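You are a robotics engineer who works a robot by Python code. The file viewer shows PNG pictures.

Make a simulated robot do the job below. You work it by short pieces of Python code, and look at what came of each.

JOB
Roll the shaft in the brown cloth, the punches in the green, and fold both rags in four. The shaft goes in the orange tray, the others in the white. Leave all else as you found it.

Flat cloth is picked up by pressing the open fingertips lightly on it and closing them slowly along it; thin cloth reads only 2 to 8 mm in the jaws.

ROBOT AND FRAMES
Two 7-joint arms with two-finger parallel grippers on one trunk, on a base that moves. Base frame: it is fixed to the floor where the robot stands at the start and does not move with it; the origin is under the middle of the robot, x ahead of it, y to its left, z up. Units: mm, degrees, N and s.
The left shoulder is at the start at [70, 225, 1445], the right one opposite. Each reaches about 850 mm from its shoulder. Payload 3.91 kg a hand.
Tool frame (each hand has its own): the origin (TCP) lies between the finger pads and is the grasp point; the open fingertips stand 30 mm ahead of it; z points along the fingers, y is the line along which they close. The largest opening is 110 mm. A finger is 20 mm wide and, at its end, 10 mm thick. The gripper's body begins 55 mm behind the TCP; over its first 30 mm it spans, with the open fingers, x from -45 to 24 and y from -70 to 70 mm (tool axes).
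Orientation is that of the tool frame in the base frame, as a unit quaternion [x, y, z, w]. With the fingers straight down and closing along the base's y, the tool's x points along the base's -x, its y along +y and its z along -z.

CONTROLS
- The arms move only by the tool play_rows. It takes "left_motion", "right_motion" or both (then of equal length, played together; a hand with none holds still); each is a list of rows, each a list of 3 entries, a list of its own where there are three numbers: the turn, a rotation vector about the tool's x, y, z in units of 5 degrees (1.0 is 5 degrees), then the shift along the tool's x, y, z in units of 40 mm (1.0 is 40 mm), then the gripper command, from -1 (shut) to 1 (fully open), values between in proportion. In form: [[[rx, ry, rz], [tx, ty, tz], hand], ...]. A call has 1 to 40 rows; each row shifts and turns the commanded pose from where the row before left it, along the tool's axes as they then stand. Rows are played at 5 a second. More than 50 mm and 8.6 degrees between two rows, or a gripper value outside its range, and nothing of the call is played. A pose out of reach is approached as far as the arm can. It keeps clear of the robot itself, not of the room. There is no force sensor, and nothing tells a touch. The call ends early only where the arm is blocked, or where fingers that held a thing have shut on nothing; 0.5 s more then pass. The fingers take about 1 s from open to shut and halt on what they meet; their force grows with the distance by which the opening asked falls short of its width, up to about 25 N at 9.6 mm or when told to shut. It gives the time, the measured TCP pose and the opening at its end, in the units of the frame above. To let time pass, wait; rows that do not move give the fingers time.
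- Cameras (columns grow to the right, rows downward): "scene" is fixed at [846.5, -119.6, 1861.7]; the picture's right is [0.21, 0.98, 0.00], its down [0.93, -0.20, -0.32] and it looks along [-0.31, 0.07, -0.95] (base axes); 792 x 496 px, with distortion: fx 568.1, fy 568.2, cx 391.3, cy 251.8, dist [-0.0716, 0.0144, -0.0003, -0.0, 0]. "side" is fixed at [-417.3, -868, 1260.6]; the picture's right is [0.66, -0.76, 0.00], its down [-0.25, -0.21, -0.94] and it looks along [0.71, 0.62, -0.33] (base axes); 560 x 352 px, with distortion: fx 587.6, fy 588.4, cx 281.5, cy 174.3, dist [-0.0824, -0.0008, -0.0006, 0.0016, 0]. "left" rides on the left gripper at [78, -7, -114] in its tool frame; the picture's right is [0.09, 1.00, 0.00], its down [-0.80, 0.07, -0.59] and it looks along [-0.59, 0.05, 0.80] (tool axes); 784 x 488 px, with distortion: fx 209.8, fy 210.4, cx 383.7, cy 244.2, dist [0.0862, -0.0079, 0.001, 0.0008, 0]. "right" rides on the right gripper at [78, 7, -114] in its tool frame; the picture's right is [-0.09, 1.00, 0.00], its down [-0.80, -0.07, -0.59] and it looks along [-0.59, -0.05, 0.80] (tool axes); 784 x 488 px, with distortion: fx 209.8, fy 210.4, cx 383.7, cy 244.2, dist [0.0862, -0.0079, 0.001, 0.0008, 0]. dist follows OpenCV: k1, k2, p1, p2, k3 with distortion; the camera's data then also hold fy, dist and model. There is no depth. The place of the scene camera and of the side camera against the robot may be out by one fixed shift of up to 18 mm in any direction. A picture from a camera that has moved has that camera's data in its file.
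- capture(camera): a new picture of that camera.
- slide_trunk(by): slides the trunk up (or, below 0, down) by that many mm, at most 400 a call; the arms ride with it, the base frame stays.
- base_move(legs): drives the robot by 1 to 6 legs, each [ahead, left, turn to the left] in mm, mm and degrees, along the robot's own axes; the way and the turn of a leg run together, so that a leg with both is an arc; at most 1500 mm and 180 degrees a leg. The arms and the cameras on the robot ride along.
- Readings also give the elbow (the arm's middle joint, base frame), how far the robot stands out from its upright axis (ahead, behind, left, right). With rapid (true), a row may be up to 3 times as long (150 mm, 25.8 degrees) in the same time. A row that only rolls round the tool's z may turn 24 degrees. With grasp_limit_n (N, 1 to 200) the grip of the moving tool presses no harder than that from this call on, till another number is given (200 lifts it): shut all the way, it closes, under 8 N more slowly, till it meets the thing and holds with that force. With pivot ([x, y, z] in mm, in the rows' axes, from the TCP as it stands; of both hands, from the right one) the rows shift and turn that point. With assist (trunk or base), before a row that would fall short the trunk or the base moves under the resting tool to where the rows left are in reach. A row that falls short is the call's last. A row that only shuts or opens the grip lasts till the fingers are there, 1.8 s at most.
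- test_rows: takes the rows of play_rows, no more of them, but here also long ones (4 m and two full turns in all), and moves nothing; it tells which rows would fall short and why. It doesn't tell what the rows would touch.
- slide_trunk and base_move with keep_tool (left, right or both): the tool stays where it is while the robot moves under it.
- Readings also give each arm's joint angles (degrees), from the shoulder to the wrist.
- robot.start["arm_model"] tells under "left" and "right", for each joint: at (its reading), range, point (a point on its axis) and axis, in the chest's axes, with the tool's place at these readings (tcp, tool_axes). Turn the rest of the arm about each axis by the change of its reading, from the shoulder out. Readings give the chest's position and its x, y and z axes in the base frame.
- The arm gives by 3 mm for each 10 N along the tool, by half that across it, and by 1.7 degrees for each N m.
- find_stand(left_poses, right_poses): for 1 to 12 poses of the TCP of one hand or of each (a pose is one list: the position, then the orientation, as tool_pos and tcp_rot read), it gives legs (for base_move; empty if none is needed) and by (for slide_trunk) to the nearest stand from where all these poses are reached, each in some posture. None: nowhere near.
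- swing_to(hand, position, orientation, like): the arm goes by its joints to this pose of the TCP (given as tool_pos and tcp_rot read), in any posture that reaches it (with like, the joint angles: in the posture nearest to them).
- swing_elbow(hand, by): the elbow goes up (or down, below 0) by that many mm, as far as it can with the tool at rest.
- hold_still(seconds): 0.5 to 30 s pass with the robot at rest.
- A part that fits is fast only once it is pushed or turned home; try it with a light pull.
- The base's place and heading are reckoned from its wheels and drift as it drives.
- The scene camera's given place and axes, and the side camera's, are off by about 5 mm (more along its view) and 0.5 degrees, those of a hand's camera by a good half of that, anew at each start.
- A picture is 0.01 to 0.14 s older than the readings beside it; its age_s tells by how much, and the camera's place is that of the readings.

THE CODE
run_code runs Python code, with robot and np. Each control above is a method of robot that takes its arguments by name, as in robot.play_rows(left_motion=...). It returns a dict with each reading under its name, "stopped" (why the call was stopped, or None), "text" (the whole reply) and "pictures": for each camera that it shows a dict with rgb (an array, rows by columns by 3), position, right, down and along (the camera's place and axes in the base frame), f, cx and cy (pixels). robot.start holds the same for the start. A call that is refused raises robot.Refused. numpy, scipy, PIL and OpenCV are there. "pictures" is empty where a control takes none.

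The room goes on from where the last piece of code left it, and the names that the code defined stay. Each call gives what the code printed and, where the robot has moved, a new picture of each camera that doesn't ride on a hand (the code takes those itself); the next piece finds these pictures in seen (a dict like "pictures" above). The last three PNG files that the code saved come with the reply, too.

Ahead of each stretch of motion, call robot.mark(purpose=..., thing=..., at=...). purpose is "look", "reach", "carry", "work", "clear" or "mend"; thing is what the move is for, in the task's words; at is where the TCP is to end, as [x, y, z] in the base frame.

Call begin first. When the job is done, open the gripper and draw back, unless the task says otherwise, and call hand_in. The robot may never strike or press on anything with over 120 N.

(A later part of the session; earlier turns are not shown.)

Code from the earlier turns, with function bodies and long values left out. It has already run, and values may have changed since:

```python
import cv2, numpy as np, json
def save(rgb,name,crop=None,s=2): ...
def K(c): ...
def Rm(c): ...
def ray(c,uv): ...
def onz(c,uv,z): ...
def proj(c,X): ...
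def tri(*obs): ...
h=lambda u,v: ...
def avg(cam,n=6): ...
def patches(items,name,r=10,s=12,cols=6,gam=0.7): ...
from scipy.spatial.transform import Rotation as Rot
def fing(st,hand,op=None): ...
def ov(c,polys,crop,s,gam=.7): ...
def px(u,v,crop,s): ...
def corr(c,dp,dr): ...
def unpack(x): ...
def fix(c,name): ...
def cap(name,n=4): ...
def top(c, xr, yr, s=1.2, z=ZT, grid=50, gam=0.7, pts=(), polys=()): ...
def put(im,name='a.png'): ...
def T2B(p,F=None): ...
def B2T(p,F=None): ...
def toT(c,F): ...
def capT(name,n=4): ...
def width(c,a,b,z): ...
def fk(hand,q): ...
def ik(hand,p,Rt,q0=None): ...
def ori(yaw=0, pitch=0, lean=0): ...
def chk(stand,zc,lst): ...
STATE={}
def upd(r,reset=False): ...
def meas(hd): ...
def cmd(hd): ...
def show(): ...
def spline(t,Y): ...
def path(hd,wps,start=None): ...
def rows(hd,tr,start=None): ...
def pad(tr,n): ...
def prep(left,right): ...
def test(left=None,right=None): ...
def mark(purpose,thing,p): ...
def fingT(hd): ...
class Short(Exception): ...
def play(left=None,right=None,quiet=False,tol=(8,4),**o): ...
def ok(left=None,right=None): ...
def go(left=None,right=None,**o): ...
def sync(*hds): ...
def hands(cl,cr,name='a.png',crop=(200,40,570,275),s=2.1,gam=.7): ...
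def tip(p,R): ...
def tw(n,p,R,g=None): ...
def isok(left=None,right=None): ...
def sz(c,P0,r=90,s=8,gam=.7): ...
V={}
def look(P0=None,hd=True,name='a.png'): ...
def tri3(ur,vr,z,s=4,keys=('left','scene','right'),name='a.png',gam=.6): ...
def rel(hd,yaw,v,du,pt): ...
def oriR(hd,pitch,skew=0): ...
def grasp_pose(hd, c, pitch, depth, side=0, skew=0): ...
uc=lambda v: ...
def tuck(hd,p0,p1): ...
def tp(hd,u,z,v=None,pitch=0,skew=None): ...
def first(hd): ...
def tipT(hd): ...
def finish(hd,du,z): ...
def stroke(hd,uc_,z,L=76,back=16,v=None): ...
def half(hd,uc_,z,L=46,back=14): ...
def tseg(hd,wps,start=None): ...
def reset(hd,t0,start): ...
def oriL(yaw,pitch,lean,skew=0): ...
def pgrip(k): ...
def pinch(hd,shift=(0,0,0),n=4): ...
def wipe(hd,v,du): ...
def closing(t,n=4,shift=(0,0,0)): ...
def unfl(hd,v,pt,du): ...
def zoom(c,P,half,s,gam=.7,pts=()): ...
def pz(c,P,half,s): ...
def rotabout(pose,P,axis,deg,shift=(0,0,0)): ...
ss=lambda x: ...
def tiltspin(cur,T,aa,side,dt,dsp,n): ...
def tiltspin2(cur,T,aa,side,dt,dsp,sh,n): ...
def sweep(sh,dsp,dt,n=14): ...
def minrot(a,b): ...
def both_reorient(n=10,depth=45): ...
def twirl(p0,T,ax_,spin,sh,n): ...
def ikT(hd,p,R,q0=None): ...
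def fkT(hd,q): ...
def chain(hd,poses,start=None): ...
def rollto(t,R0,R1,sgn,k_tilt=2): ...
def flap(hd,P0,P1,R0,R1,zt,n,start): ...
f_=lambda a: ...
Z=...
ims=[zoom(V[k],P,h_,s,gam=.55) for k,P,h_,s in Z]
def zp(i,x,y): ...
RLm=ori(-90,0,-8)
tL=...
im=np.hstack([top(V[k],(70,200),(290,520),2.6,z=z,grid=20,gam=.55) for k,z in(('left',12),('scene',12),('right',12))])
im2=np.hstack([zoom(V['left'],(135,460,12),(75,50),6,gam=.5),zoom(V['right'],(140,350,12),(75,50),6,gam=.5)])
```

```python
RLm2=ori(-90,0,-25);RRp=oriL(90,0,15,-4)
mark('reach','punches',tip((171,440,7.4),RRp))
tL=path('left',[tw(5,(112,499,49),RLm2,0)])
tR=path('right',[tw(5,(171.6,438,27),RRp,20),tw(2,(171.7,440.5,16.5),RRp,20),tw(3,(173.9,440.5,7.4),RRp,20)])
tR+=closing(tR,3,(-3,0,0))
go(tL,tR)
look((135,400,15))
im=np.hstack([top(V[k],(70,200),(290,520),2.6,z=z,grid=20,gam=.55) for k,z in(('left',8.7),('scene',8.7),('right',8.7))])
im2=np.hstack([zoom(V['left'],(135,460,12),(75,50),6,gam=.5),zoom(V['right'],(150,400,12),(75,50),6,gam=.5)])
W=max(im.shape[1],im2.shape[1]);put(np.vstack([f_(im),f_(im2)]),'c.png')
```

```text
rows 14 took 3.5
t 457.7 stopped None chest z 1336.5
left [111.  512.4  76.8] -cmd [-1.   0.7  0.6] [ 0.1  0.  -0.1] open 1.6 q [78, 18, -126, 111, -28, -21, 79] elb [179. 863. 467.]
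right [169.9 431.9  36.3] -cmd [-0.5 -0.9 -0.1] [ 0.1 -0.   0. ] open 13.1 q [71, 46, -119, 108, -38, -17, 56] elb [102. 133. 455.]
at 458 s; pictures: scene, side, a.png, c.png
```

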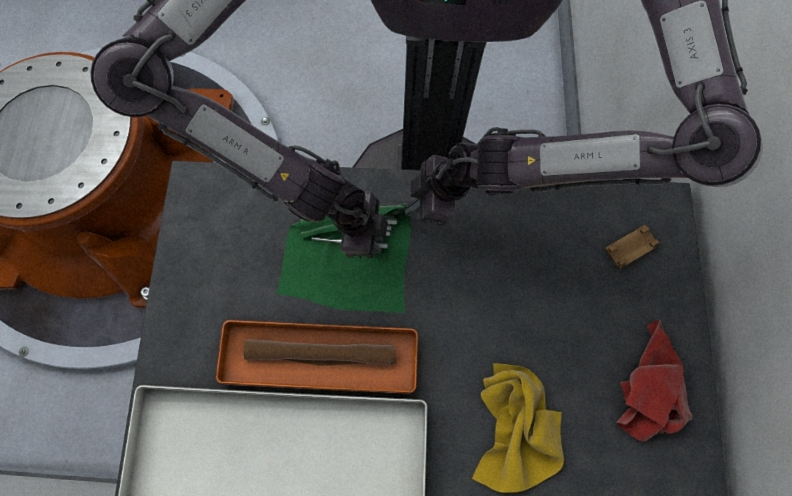

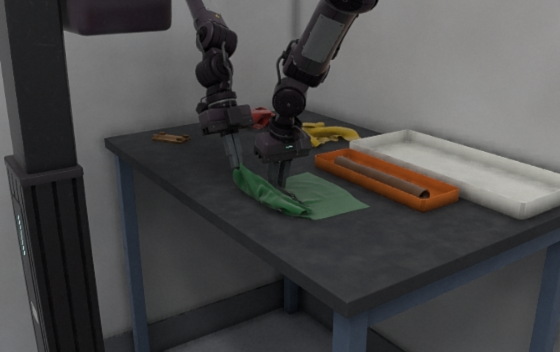

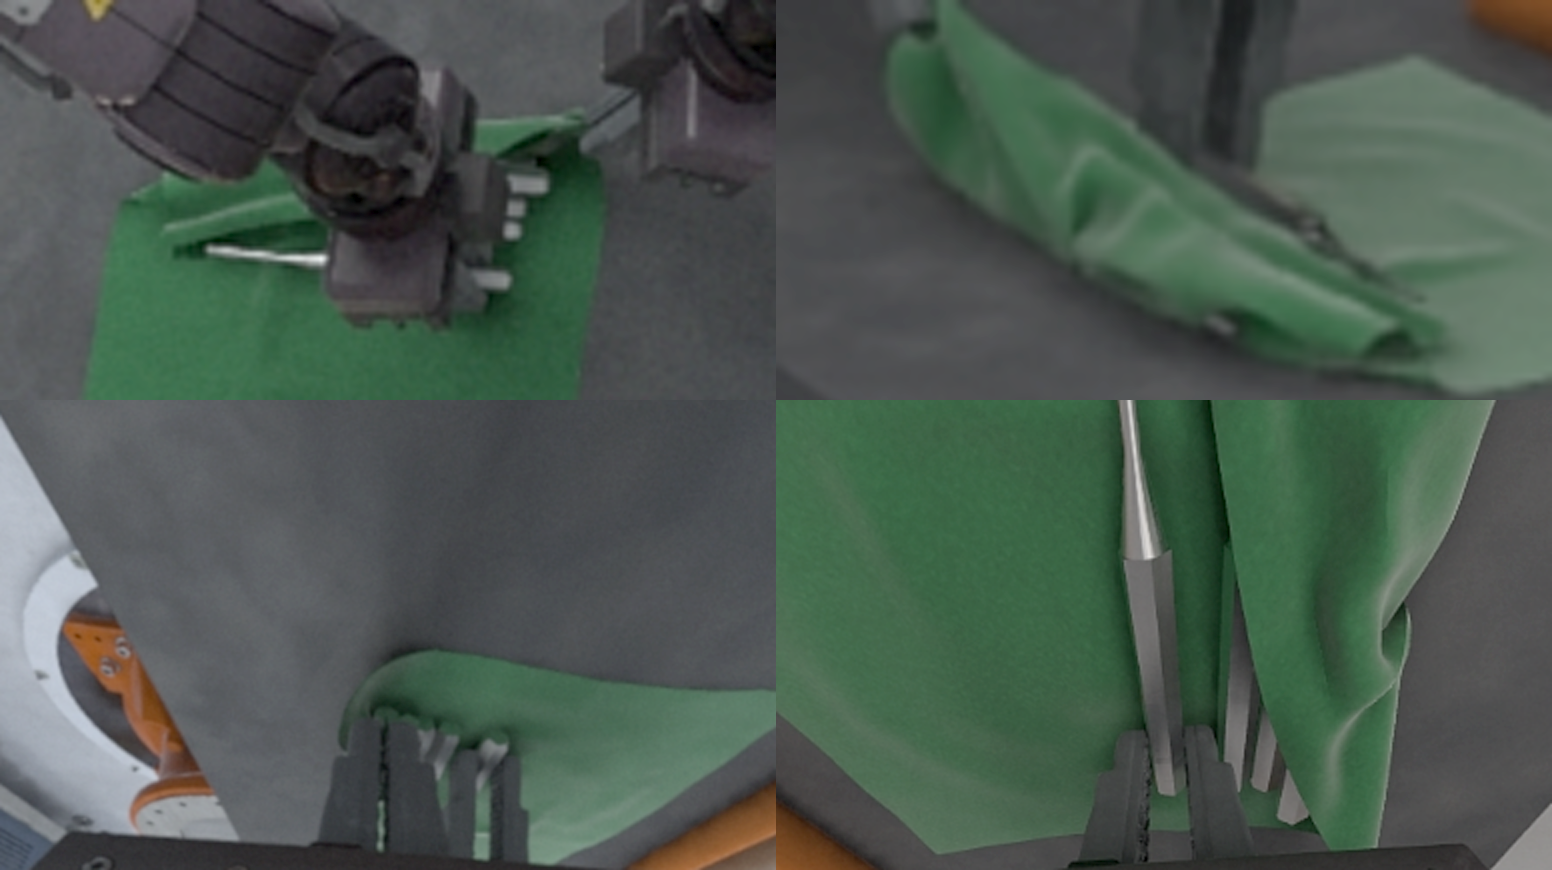

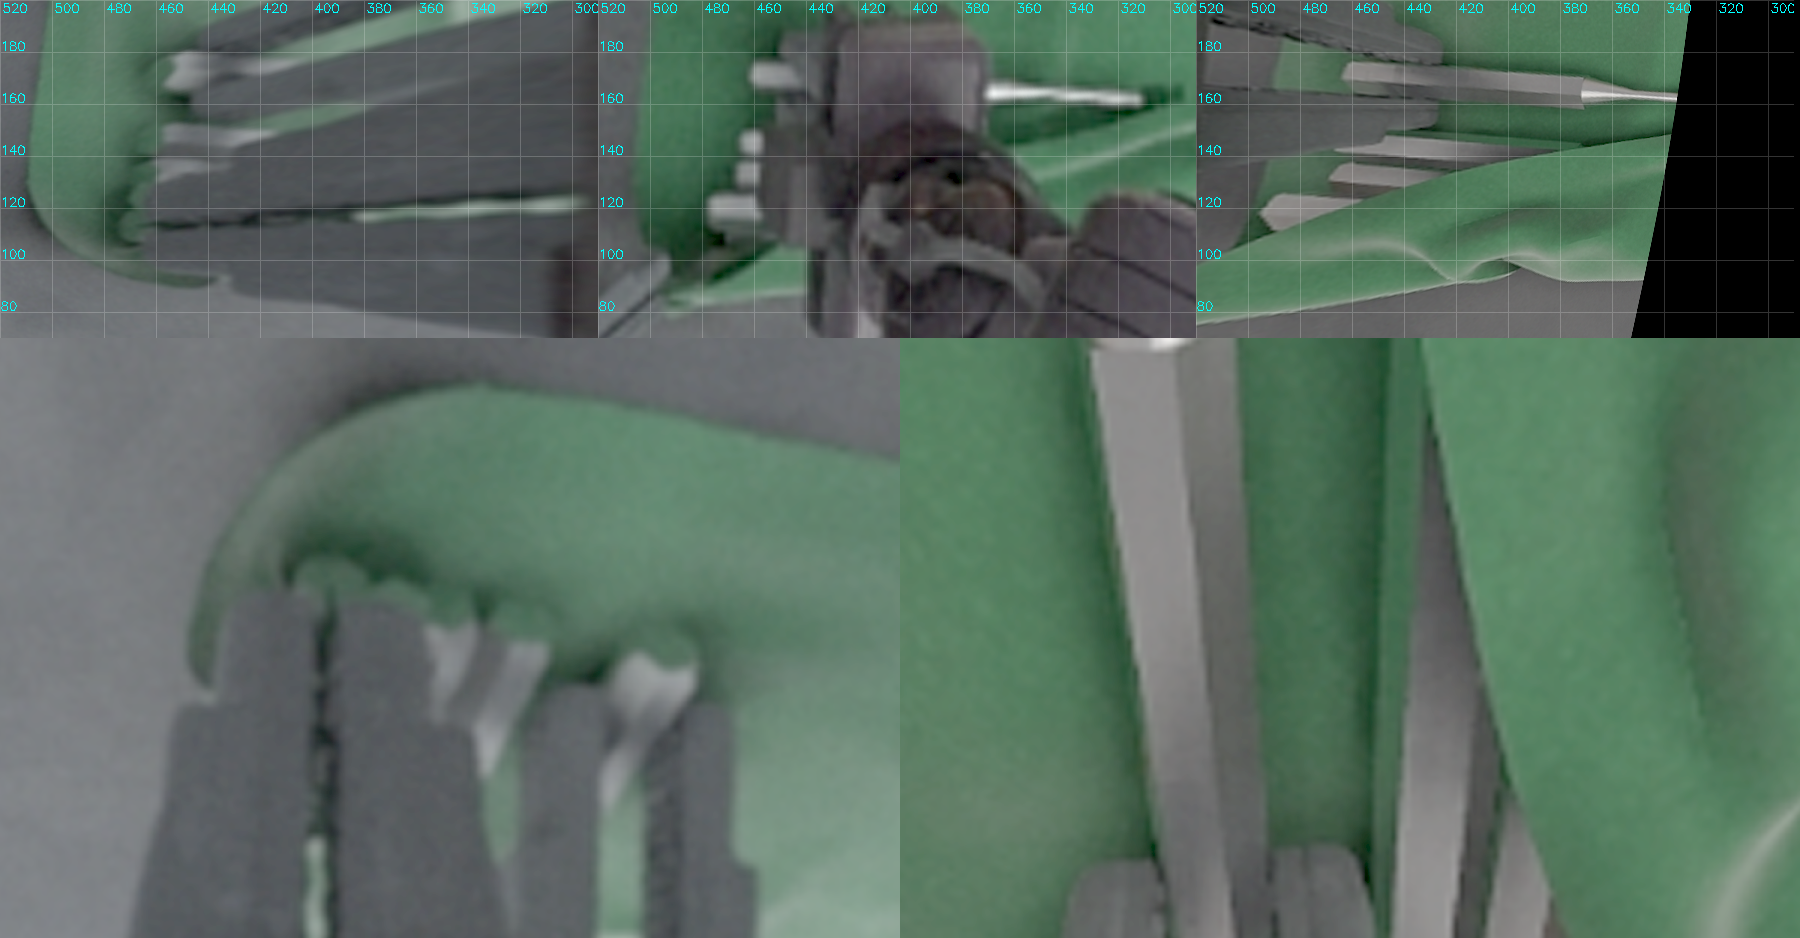

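```python
pR,RRp_=cmd('right');G0=pR+30*RRp_[:,2]+np.array([0,0,1.25]);Gt=RRp_.T@(G0-pR)
def rodpose(G,A,pit):
    G=np.array(G,float);A=np.array(A,float);d=G-A
    sk=-np.degrees(np.arctan2(d[0],d[1]));tl=np.degrees(np.arctan2(d[2],np.hypot(d[0],d[1])))
    R=Rot.from_euler('z',sk,degrees=True).as_matrix()@Rot.from_euler('x',tl,degrees=True).as_matrix()@ori(90,pit,15)
    return G-R@Gt,R
def rw(n,G,A,pit,g=0): 
    p,R=rodpose(G,A,pit);return (n,p,R,g)
w1=[rw(2,(170.5,440.5,13),(158,314,9.6),-5),rw(3,(168.5,440.5,17),(142.5,316,10),-14)]
w2=[rw(4,(166,441,27),(141.5,316,24.5),-30)]
w3=[rw(5,(143,442,27),(131,315.5,26),-30)]
tR=path('right',w1+w2+w3);test(right=tR)
mark('carry','punches',tR[-1][0])
go(right=path('right',w1+w2))
look((135,380,15))
put(np.hstack([zoom(V['side'],(140,360,20),(50,35),8,gam=.6),zoom(V['scene'],(140,370,20),(70,56),5,gam=.6)]),'b.png')
put(np.hstack([ov(V[k],[],(230,0,560,260),2.8,gam=.55) for k in('left','right')]),'c.png')
```

```text
right_motion 14 max step 6.5 mm 5.3 deg
every row is in reach
rows 9 took 2.3
t 460.0 stopped None chest z 1337.4
left [110.9 512.5  76.8] -cmd [-1.1  0.8  0.6] [ 0.1  0.  -0.1] open 1.6 q [78, 18, -126, 111, -28, -22, 79] elb [178. 862. 468.]
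right [178.1 429.6  51.5] -cmd [ 0.1 -0.6  0.6] [-0.1 -0.3  0.3] open 13.1 q [72, 38, -115, 88, -54, 21, 63] elb [129. 166. 454.]
at 460 s; pictures: scene, side, a.png, b.png, c.png
```

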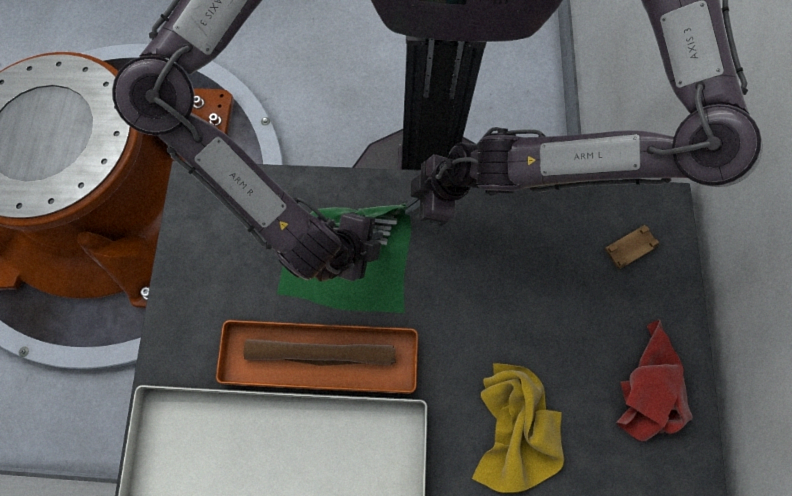

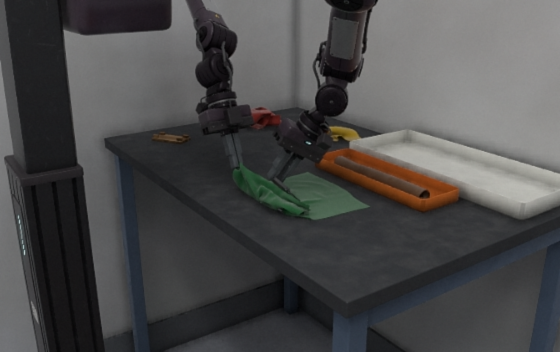

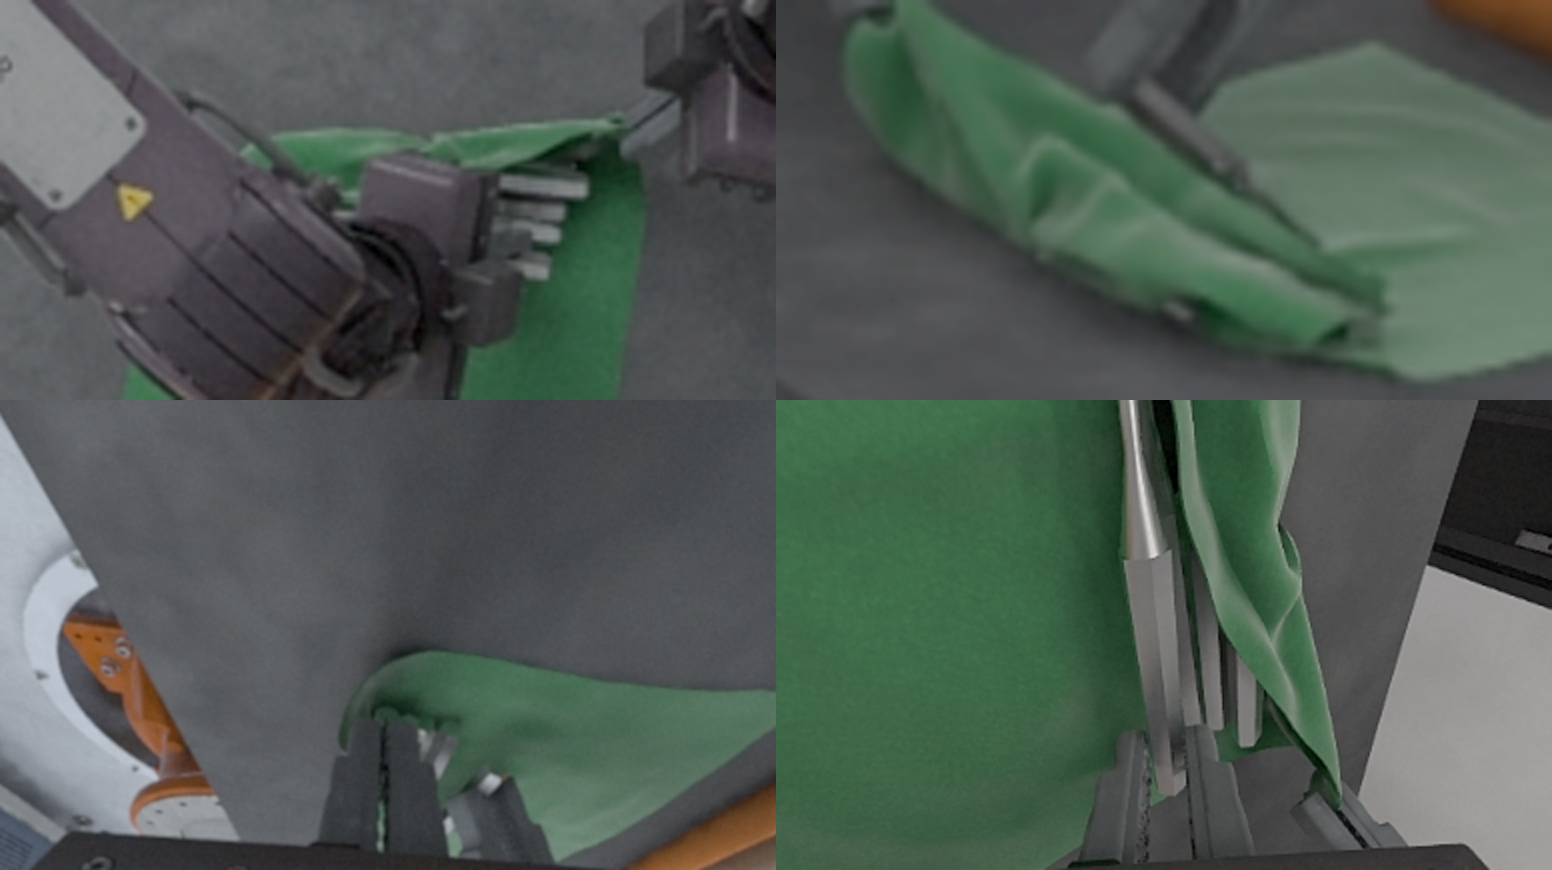

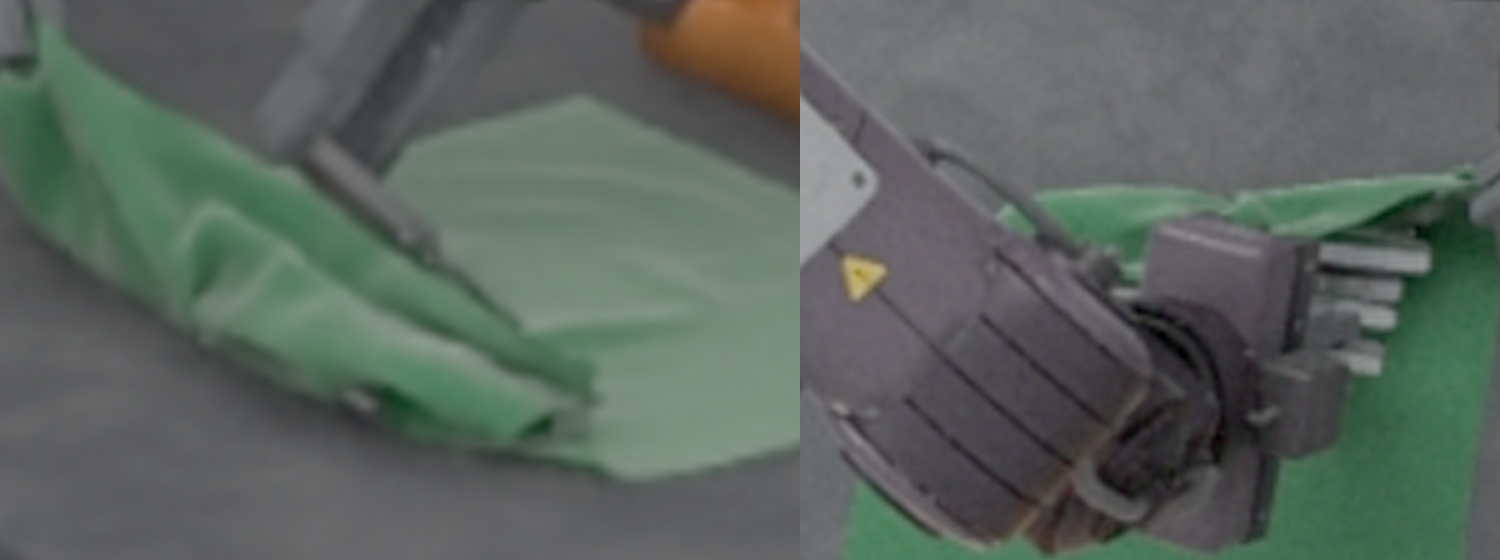

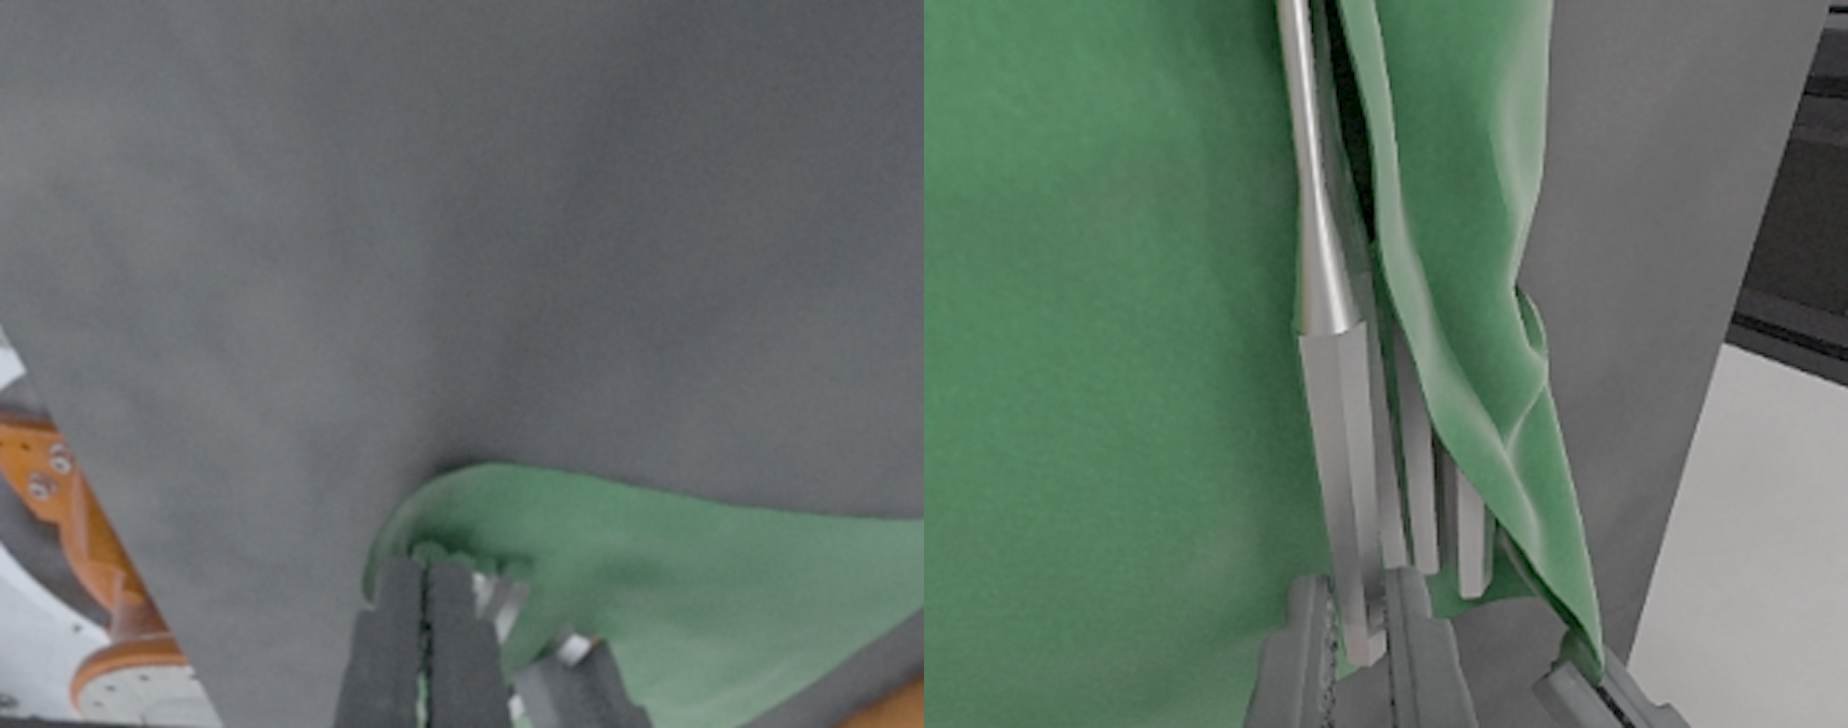

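```python
def curve3(cA,ptsA,cB,ptsB,zr=(2,70)):
    ptsB=np.array(ptsB,float);S=np.vstack([np.linspace(ptsB[i],ptsB[i+1],30) for i in range(len(ptsB)-1)]);out=[]
    for uv in ptsA:
        zs=np.arange(zr[0],zr[1],.25);X=np.array([onz(cA,uv,z) for z in zs]);q=proj(cB,X)
        d=np.linalg.norm(q[:,None]-S[None],axis=2).min(1);i=d.argmin();out.append(np.r_[X[i],d[i]])
    return np.array(out).round(1)
x0,y0=pz(V['side'],(140,360,20),(50,35),8)
sB=[(x0+(x-3.5)/8,y0+(y-3.5)/8) for x,y in[(42,15),(130,85),(220,130),(300,172),(370,222),(440,270),(520,328),(590,362)]]
rA=[(230+(x-924)/2.8,y/2.8) for x,y in[(1338,3),(1355,90),(1372,190),(1385,280),(1410,365),(1440,440),(1490,505),(1550,590)]]
print(curve3(V['right'],rA,V['side'],sB))
```

```text
[[1.408e+02 3.388e+02 2.850e+01 2.000e-01]
 [1.409e+02 3.462e+02 2.950e+01 1.000e-01]
 [1.411e+02 3.567e+02 3.020e+01 1.000e-01]
 [1.418e+02 3.684e+02 3.100e+01 0.000e+00]
 [1.409e+02 3.825e+02 3.350e+01 1.000e-01]
 [1.387e+02 3.983e+02 3.730e+01 0.000e+00]
 [1.313e+02 4.174e+02 4.320e+01 0.000e+00]
 [1.191e+02 4.511e+02 5.150e+01 0.000e+00]]
at 460 s; pictures: none, as the robot has not moved
```

```python
w3=[rw(5,(143,442,26),(130.5,315.5,25),-30),rw(3,(140.3,442.5,24.2),(128.3,316,24),-30)]
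tR=path('right',w3)
mark('carry','punches',tR[-1][0])
go(right=tR)
look((135,380,15))
put(np.hstack([zoom(V['side'],(140,360,20),(50,35),8,gam=.6),zoom(V['scene'],(140,440,20),(35,28),10,gam=.6)]),'b.png')
put(np.hstack([zoom(V['left'],(135,462,15),(45,40),10,gam=.5),zoom(V['right'],(135,420,15),(60,60),6.67,gam=.5)[:800]]),'c.png')
```

```text
rows 8 took 2.2
t 462.2 stopped None chest z 1337.4
left [111.1 512.6  76.8] -cmd [-0.9  0.9  0.6] [ 0.1  0.  -0.1] open 1.6 q [78, 18, -126, 111, -28, -22, 79] elb [178. 862. 468.]
right [152.8 432.1  48. ] -cmd [-0.6 -1.3 -0.2] [-0.3  0.1  0.1] open 13.1 q [72, 36, -116, 90, -56, 18, 62] elb [132. 172. 452.]
at 462 s; pictures: scene, side, a.png, b.png, c.png
```

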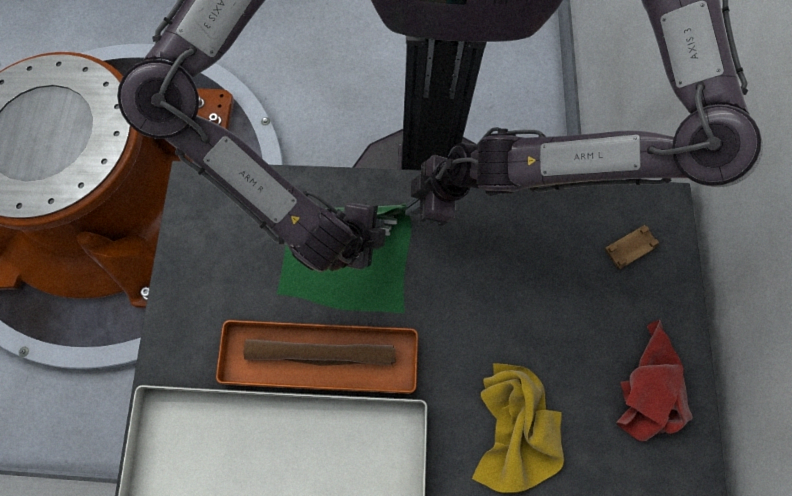

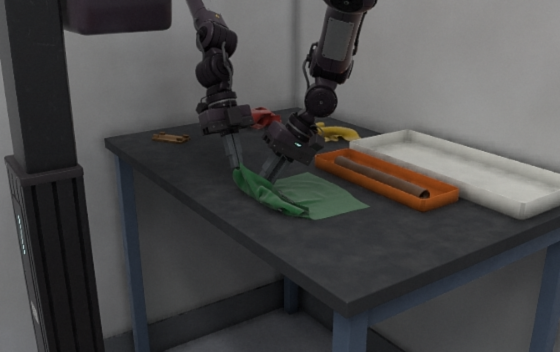

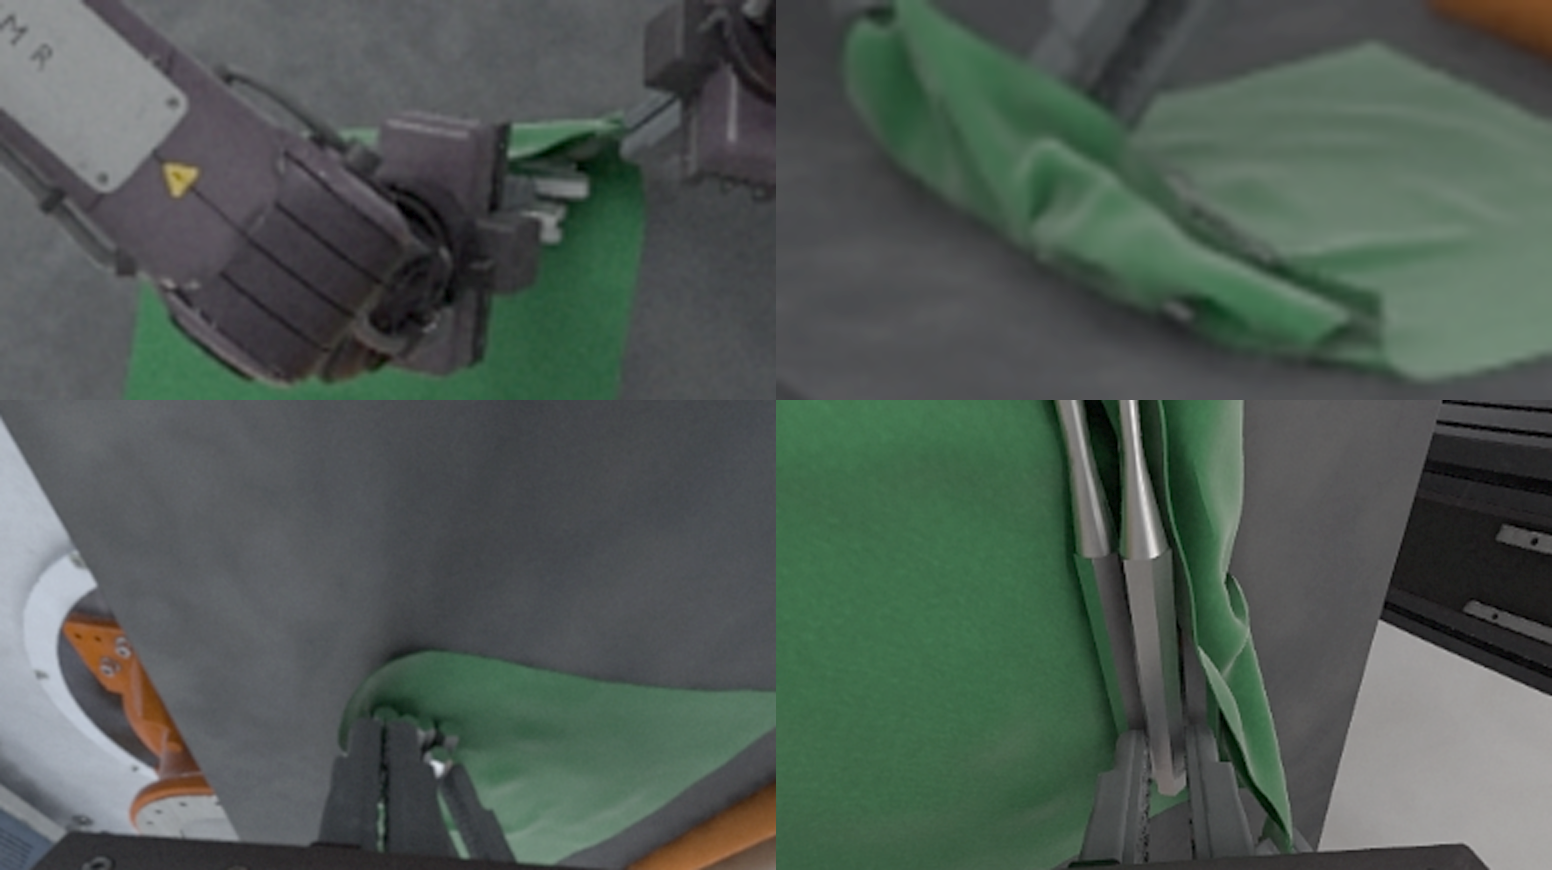

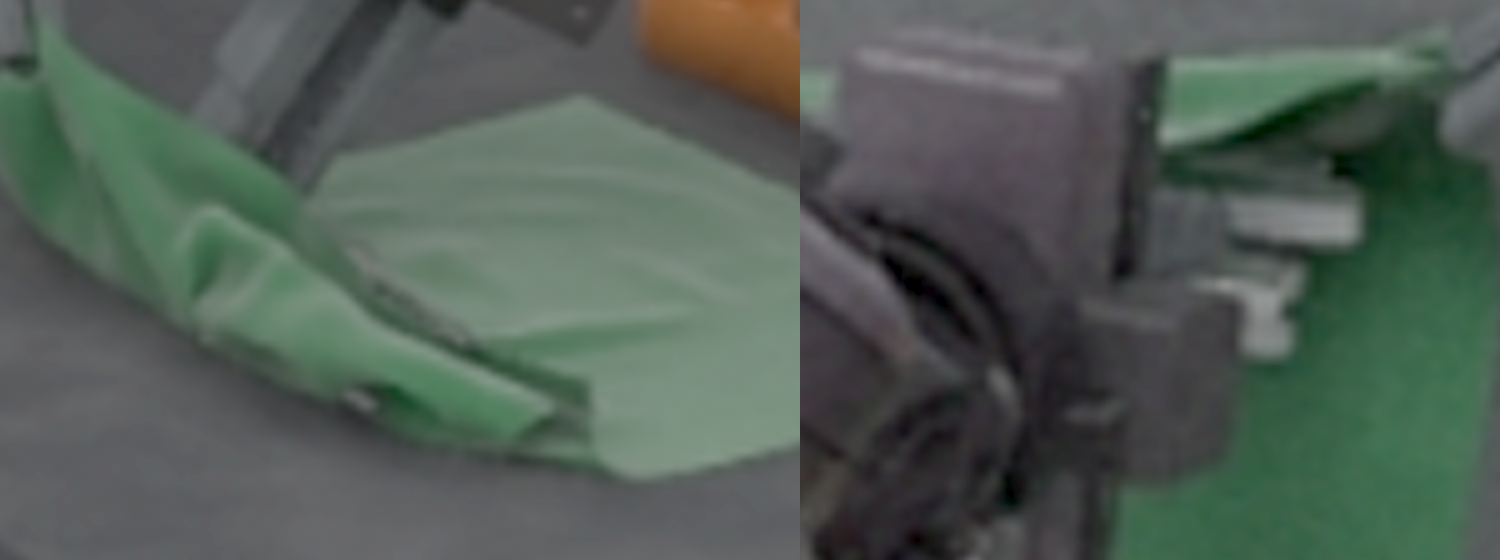

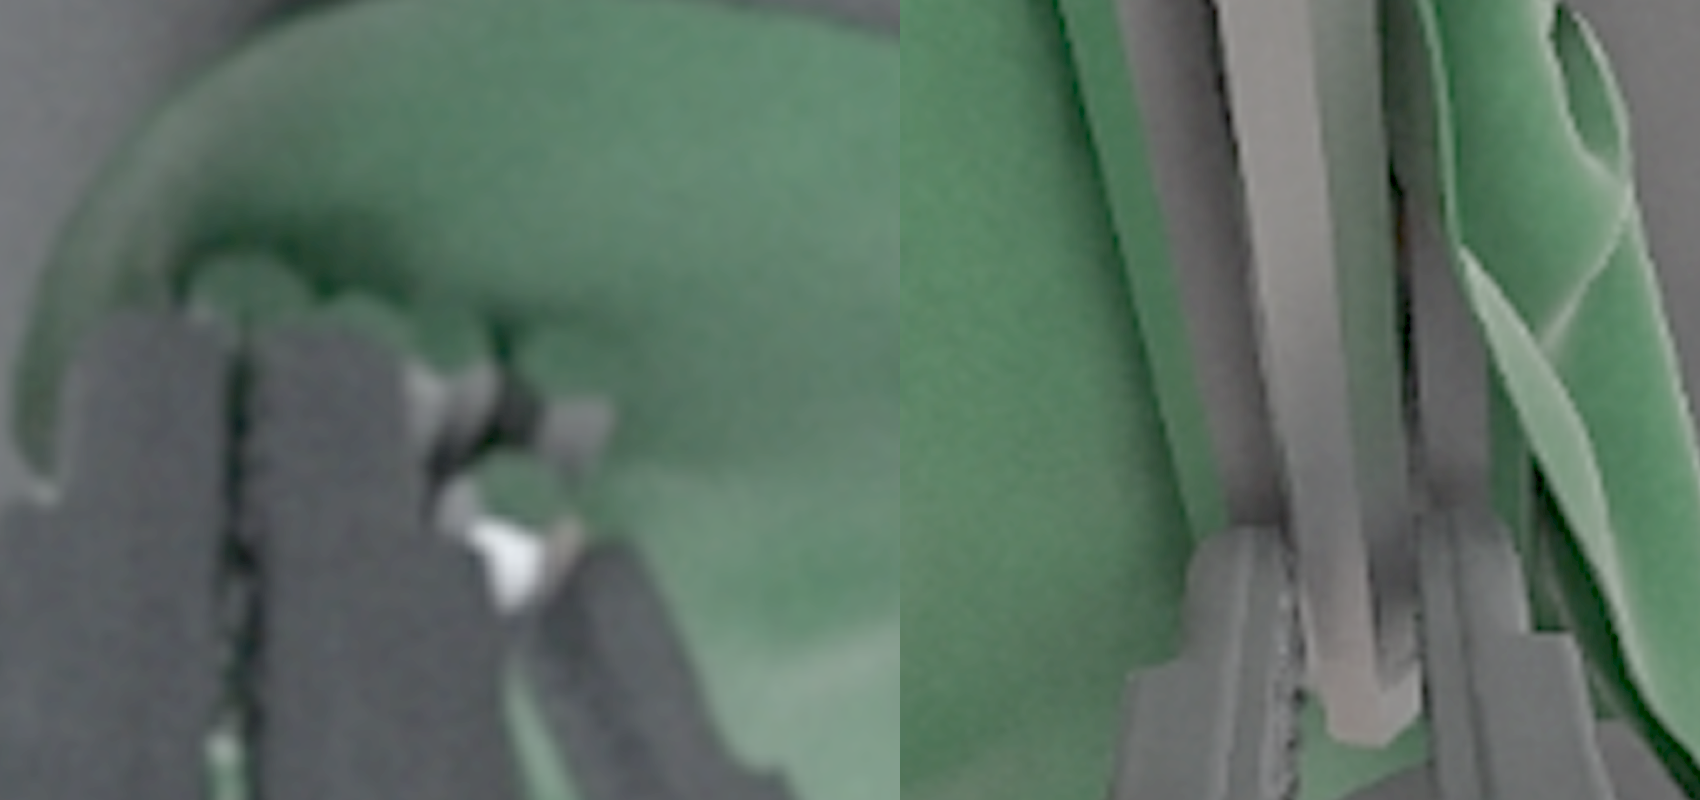

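```python
x0,y0=pz(V['left'],(135,462,15),(45,40),10)
for nm,(x,y),z in[('1',(250,295),8.65),('2',(355,335),20.5),('4',(440,338),8.65),('3',(572,358),8.65),('5',(520,487),24.1)]:
    print(nm,onz(V['left'],(x0+(x-4.5)/10,y0+(y-4.5)/10),z).round(1))
p,R=meas('right');print((p+R@Gt).round(1))
```

```text
1 [113.  468.6   8.7]
2 [122.4 478.1  20.5]
4 [132.4 464.7   8.7]
3 [146.1 463.3   8.7]
5 [140.8 462.   24.1]
[139.7 441.1  24. ]
at 462 s; pictures: none, as the robot has not moved
```

```python
p,R=cmd('right')
mark('clear','punches',p-22*R[:,2])
tR=[(p+np.array([0,.6*i,0]),R,g) for i,g in enumerate([10,14,18,18,18],1)]
go(right=tR)
look((135,380,15))
put(np.hstack([zoom(V['left'],(135,462,15),(45,40),10,gam=.5),zoom(V['right'],(135,400,15),(90,90),4.45,gam=.5)[:800]]),'c.png')
```

```text
rows 5 took 2.3
t 464.5 stopped None chest z 1337.4
left [111.  512.5  76.8] -cmd [-1.   0.9  0.6] [ 0.1  0.  -0.1] open 1.6 q [78, 18, -126, 111, -28, -22, 79] elb [178. 862. 468.]
right [153.7 434.8  49. ] -cmd [ 0.4 -1.6  0.8] [0.  0.2 0.1] open 17.9 q [72, 36, -116, 90, -56, 19, 62] elb [133. 173. 451.]
at 465 s; pictures: scene, side, a.png, c.png
```

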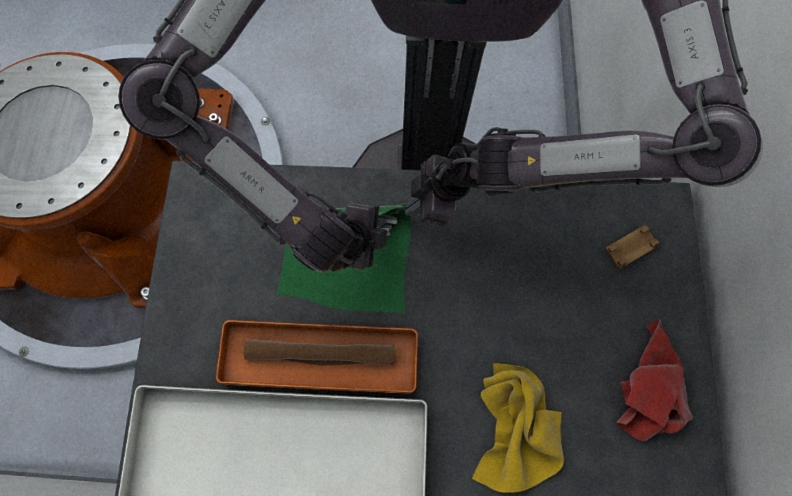

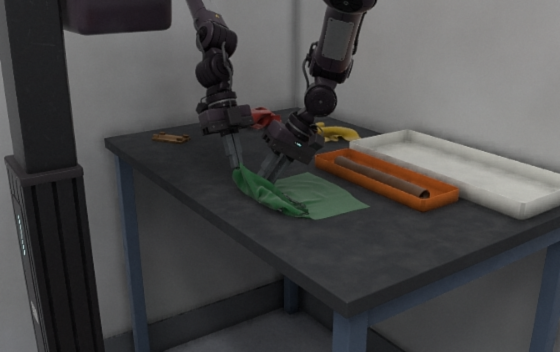

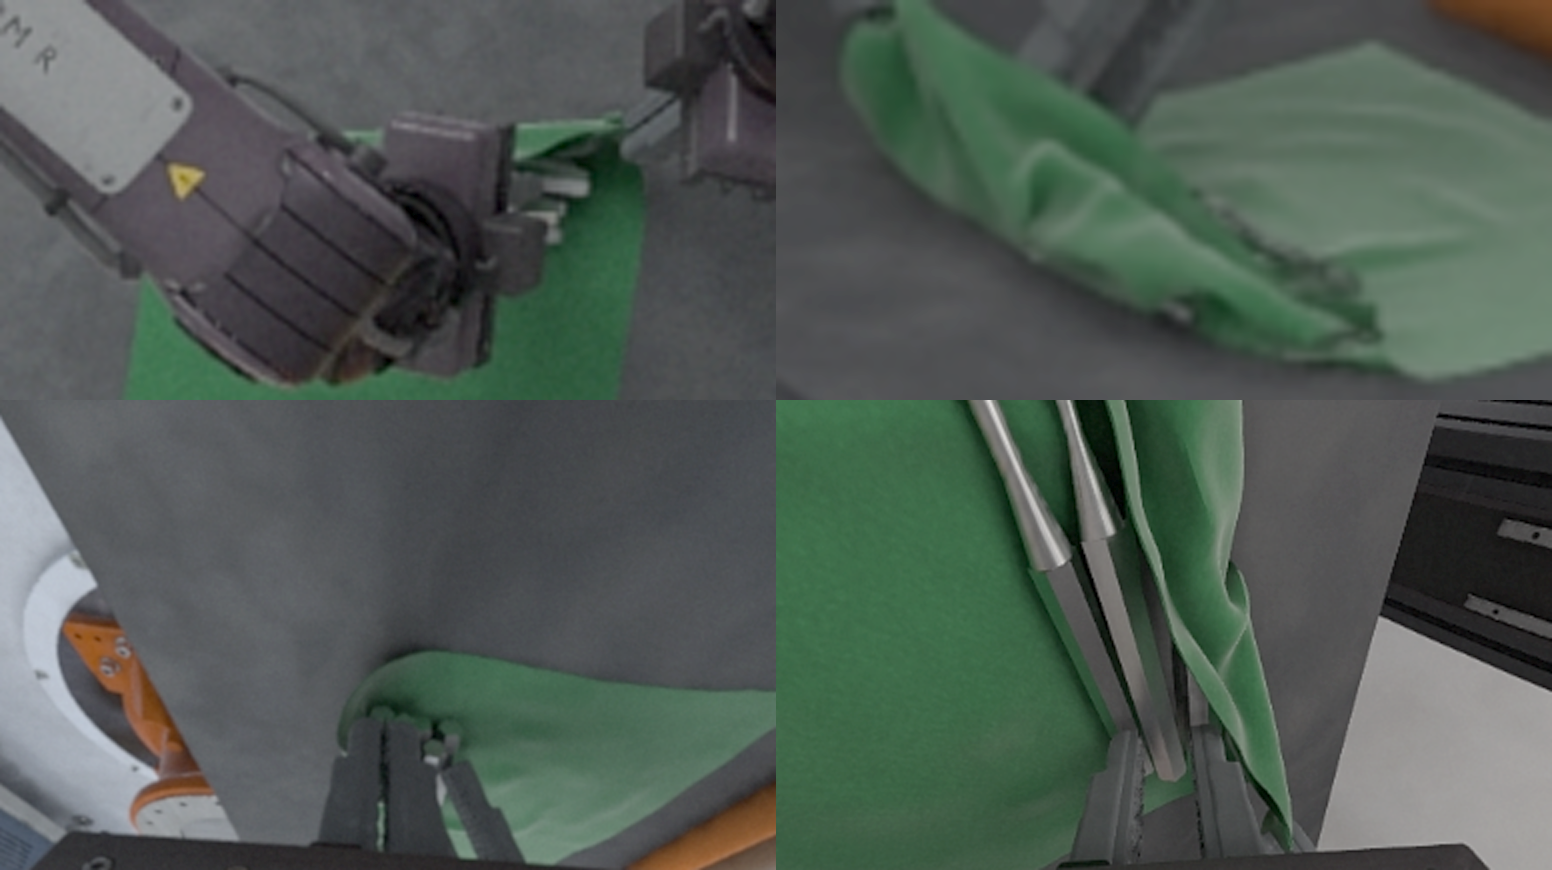

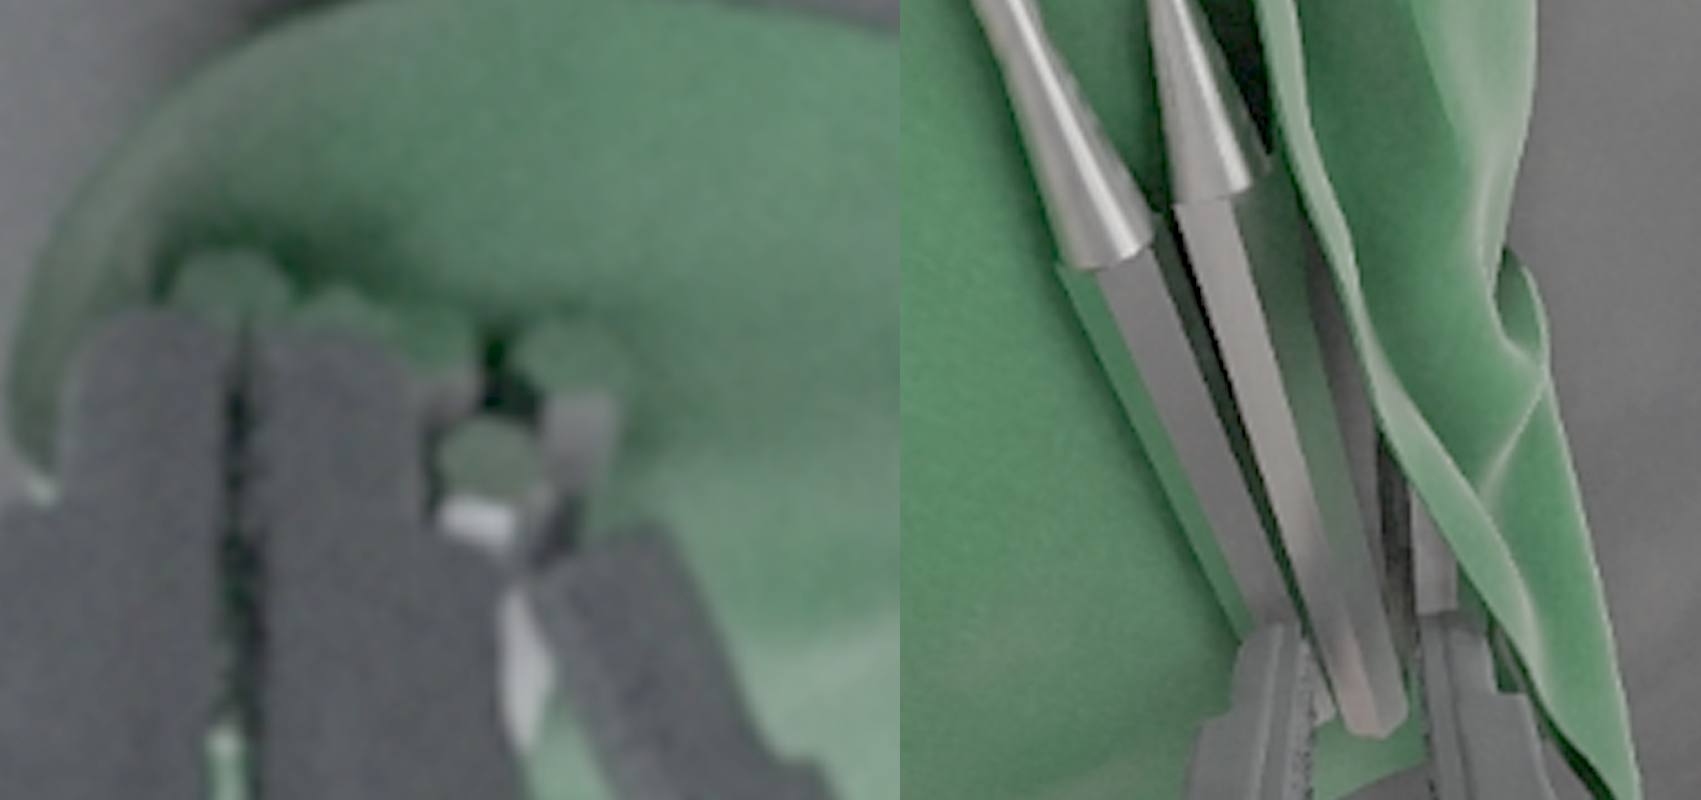

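```python
x0,y0=pz(V['right'],(135,400,15),(90,90),4.45)
def rp(x,y): return (x0+(x-900-1.7)/4.45,y0+(y-1.7)/4.45)
for z in(8.65,): print('3 shoulder',onz(V['right'],rp(1106,243),z).round(1),'3 pin',onz(V['right'],rp(990,0),z).round(1))
for z in(9,12,15,18): print(z,'5 shoulder',onz(V['right'],rp(1218,172),z).round(1),'5 head',onz(V['right'],rp(1372,715),z+6).round(1))
x0,y0=pz(V['left'],(135,462,15),(45,40),10)
for nm,(x,y),z in[('1',(232,292),8.65),('2',(340,330),18),('4',(420,335),8.65),('3',(570,358),8.65),('5',(492,458),20),('5',(492,458),22)]:
    print(nm,onz(V['left'],(x0+(x-4.5)/10,y0+(y-4.5)/10),z).round(1))
put(np.hstack([zoom(V['side'],(135,340,15),(40,30),11,gam=.55),ov(V['right'],[],(250,0,480,220),3,gam=.55)]),'b.png')
```

```text
3 shoulder [152.3 374.4   8.7] 3 pin [154.9 352.4   8.7]
9 5 shoulder [136.6 372.5   9. ] 5 head [135.6 466.5  15. ]
12 5 shoulder [137.7 371.3  12. ] 5 head [136.8 462.9  18. ]
15 5 shoulder [138.9 370.2  15. ] 5 head [138.1 459.2  21. ]
18 5 shoulder [140.1 369.   18. ] 5 head [139.3 455.5  24. ]
1 [111.3 469.1   8.7]
2 [121.3 475.9  18. ]
4 [130.5 465.1   8.7]
3 [146.  463.5   8.7]
5 [138.3 461.1  20. ]
5 [137.8 463.7  22. ]
at 465 s; pictures: b.png
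```

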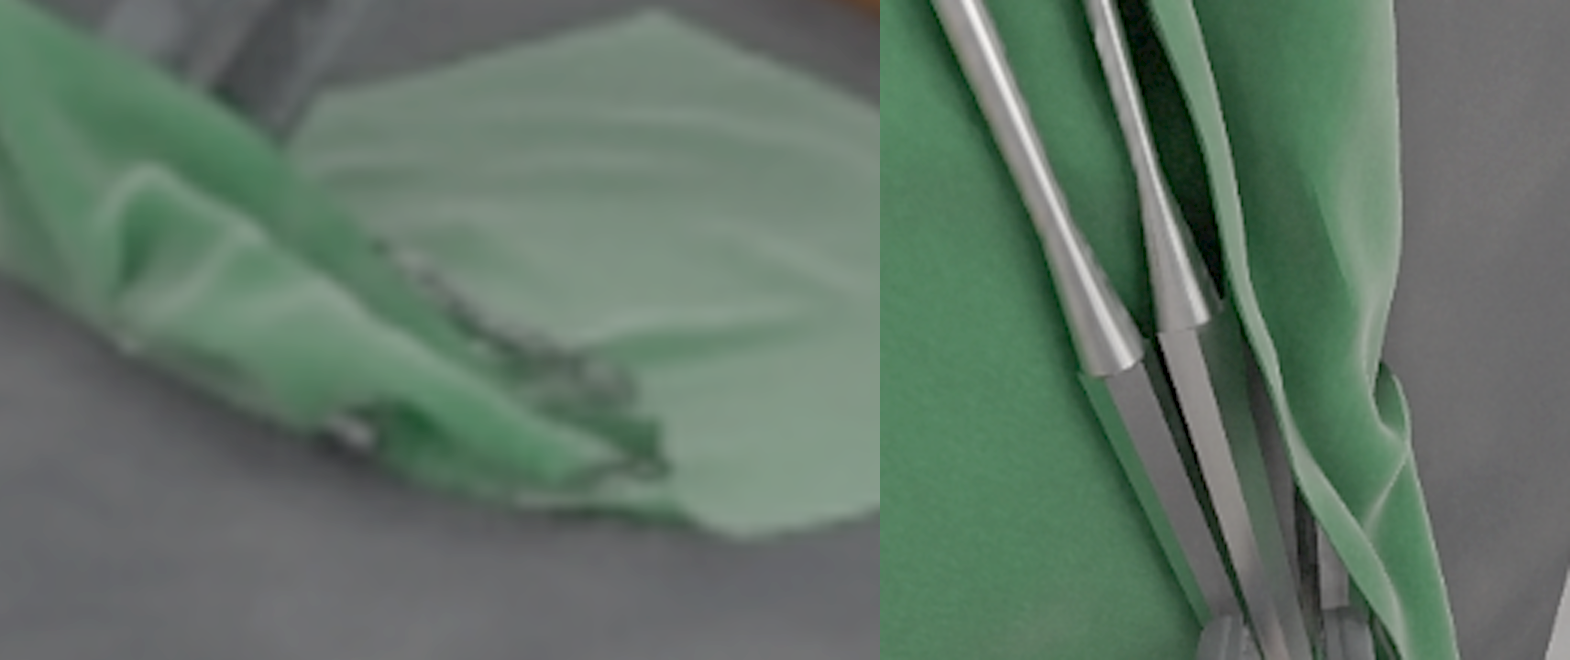

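```python
RRc=oriL(90,0,12,-3)
mark('mend','punches',tip((126,412,54),RRc))
p,R=cmd('right')
tR=path('right',[(3,p-26*R[:,2]+np.array([3,0,0]),R,20),tw(3,(146,420,60),oriL(90,-15,14,-4),50),tw(3,(127,412,55),RRc,84)])
go(right=tR)
look((135,380,15))
im=np.hstack([top(V[k],(70,200),(290,520),2.6,z=z,grid=20,gam=.55) for k,z in(('left',8.7),('scene',8.7),('right',8.7))])
im2=np.hstack([zoom(V['left'],(135,460,12),(50,33),9,gam=.5),zoom(V['right'],(135,380,12),(100,66),4.5,gam=.5)])
W=max(im.shape[1],im2.shape[1]);put(np.vstack([f_(im),f_(im2)]),'c.png')
```

```text
rows 9 took 2.3
t 466.8 stopped None chest z 1336.6
left [111.2 512.3  76.8] -cmd [-0.8  0.6  0.6] [ 0.1 -0.  -0. ] open 1.6 q [78, 18, -126, 111, -28, -21, 79] elb [179. 863. 467.]
right [126.5 404.9  83.8] -cmd [-0.1 -0.9 -0.5] [-0.3 -0.1  0. ] open 84.2 q [77, 54, -121, 122, -45, -22, 60] elb [ 77. 102. 484.]
at 467 s; pictures: scene, side, a.png, c.png
```

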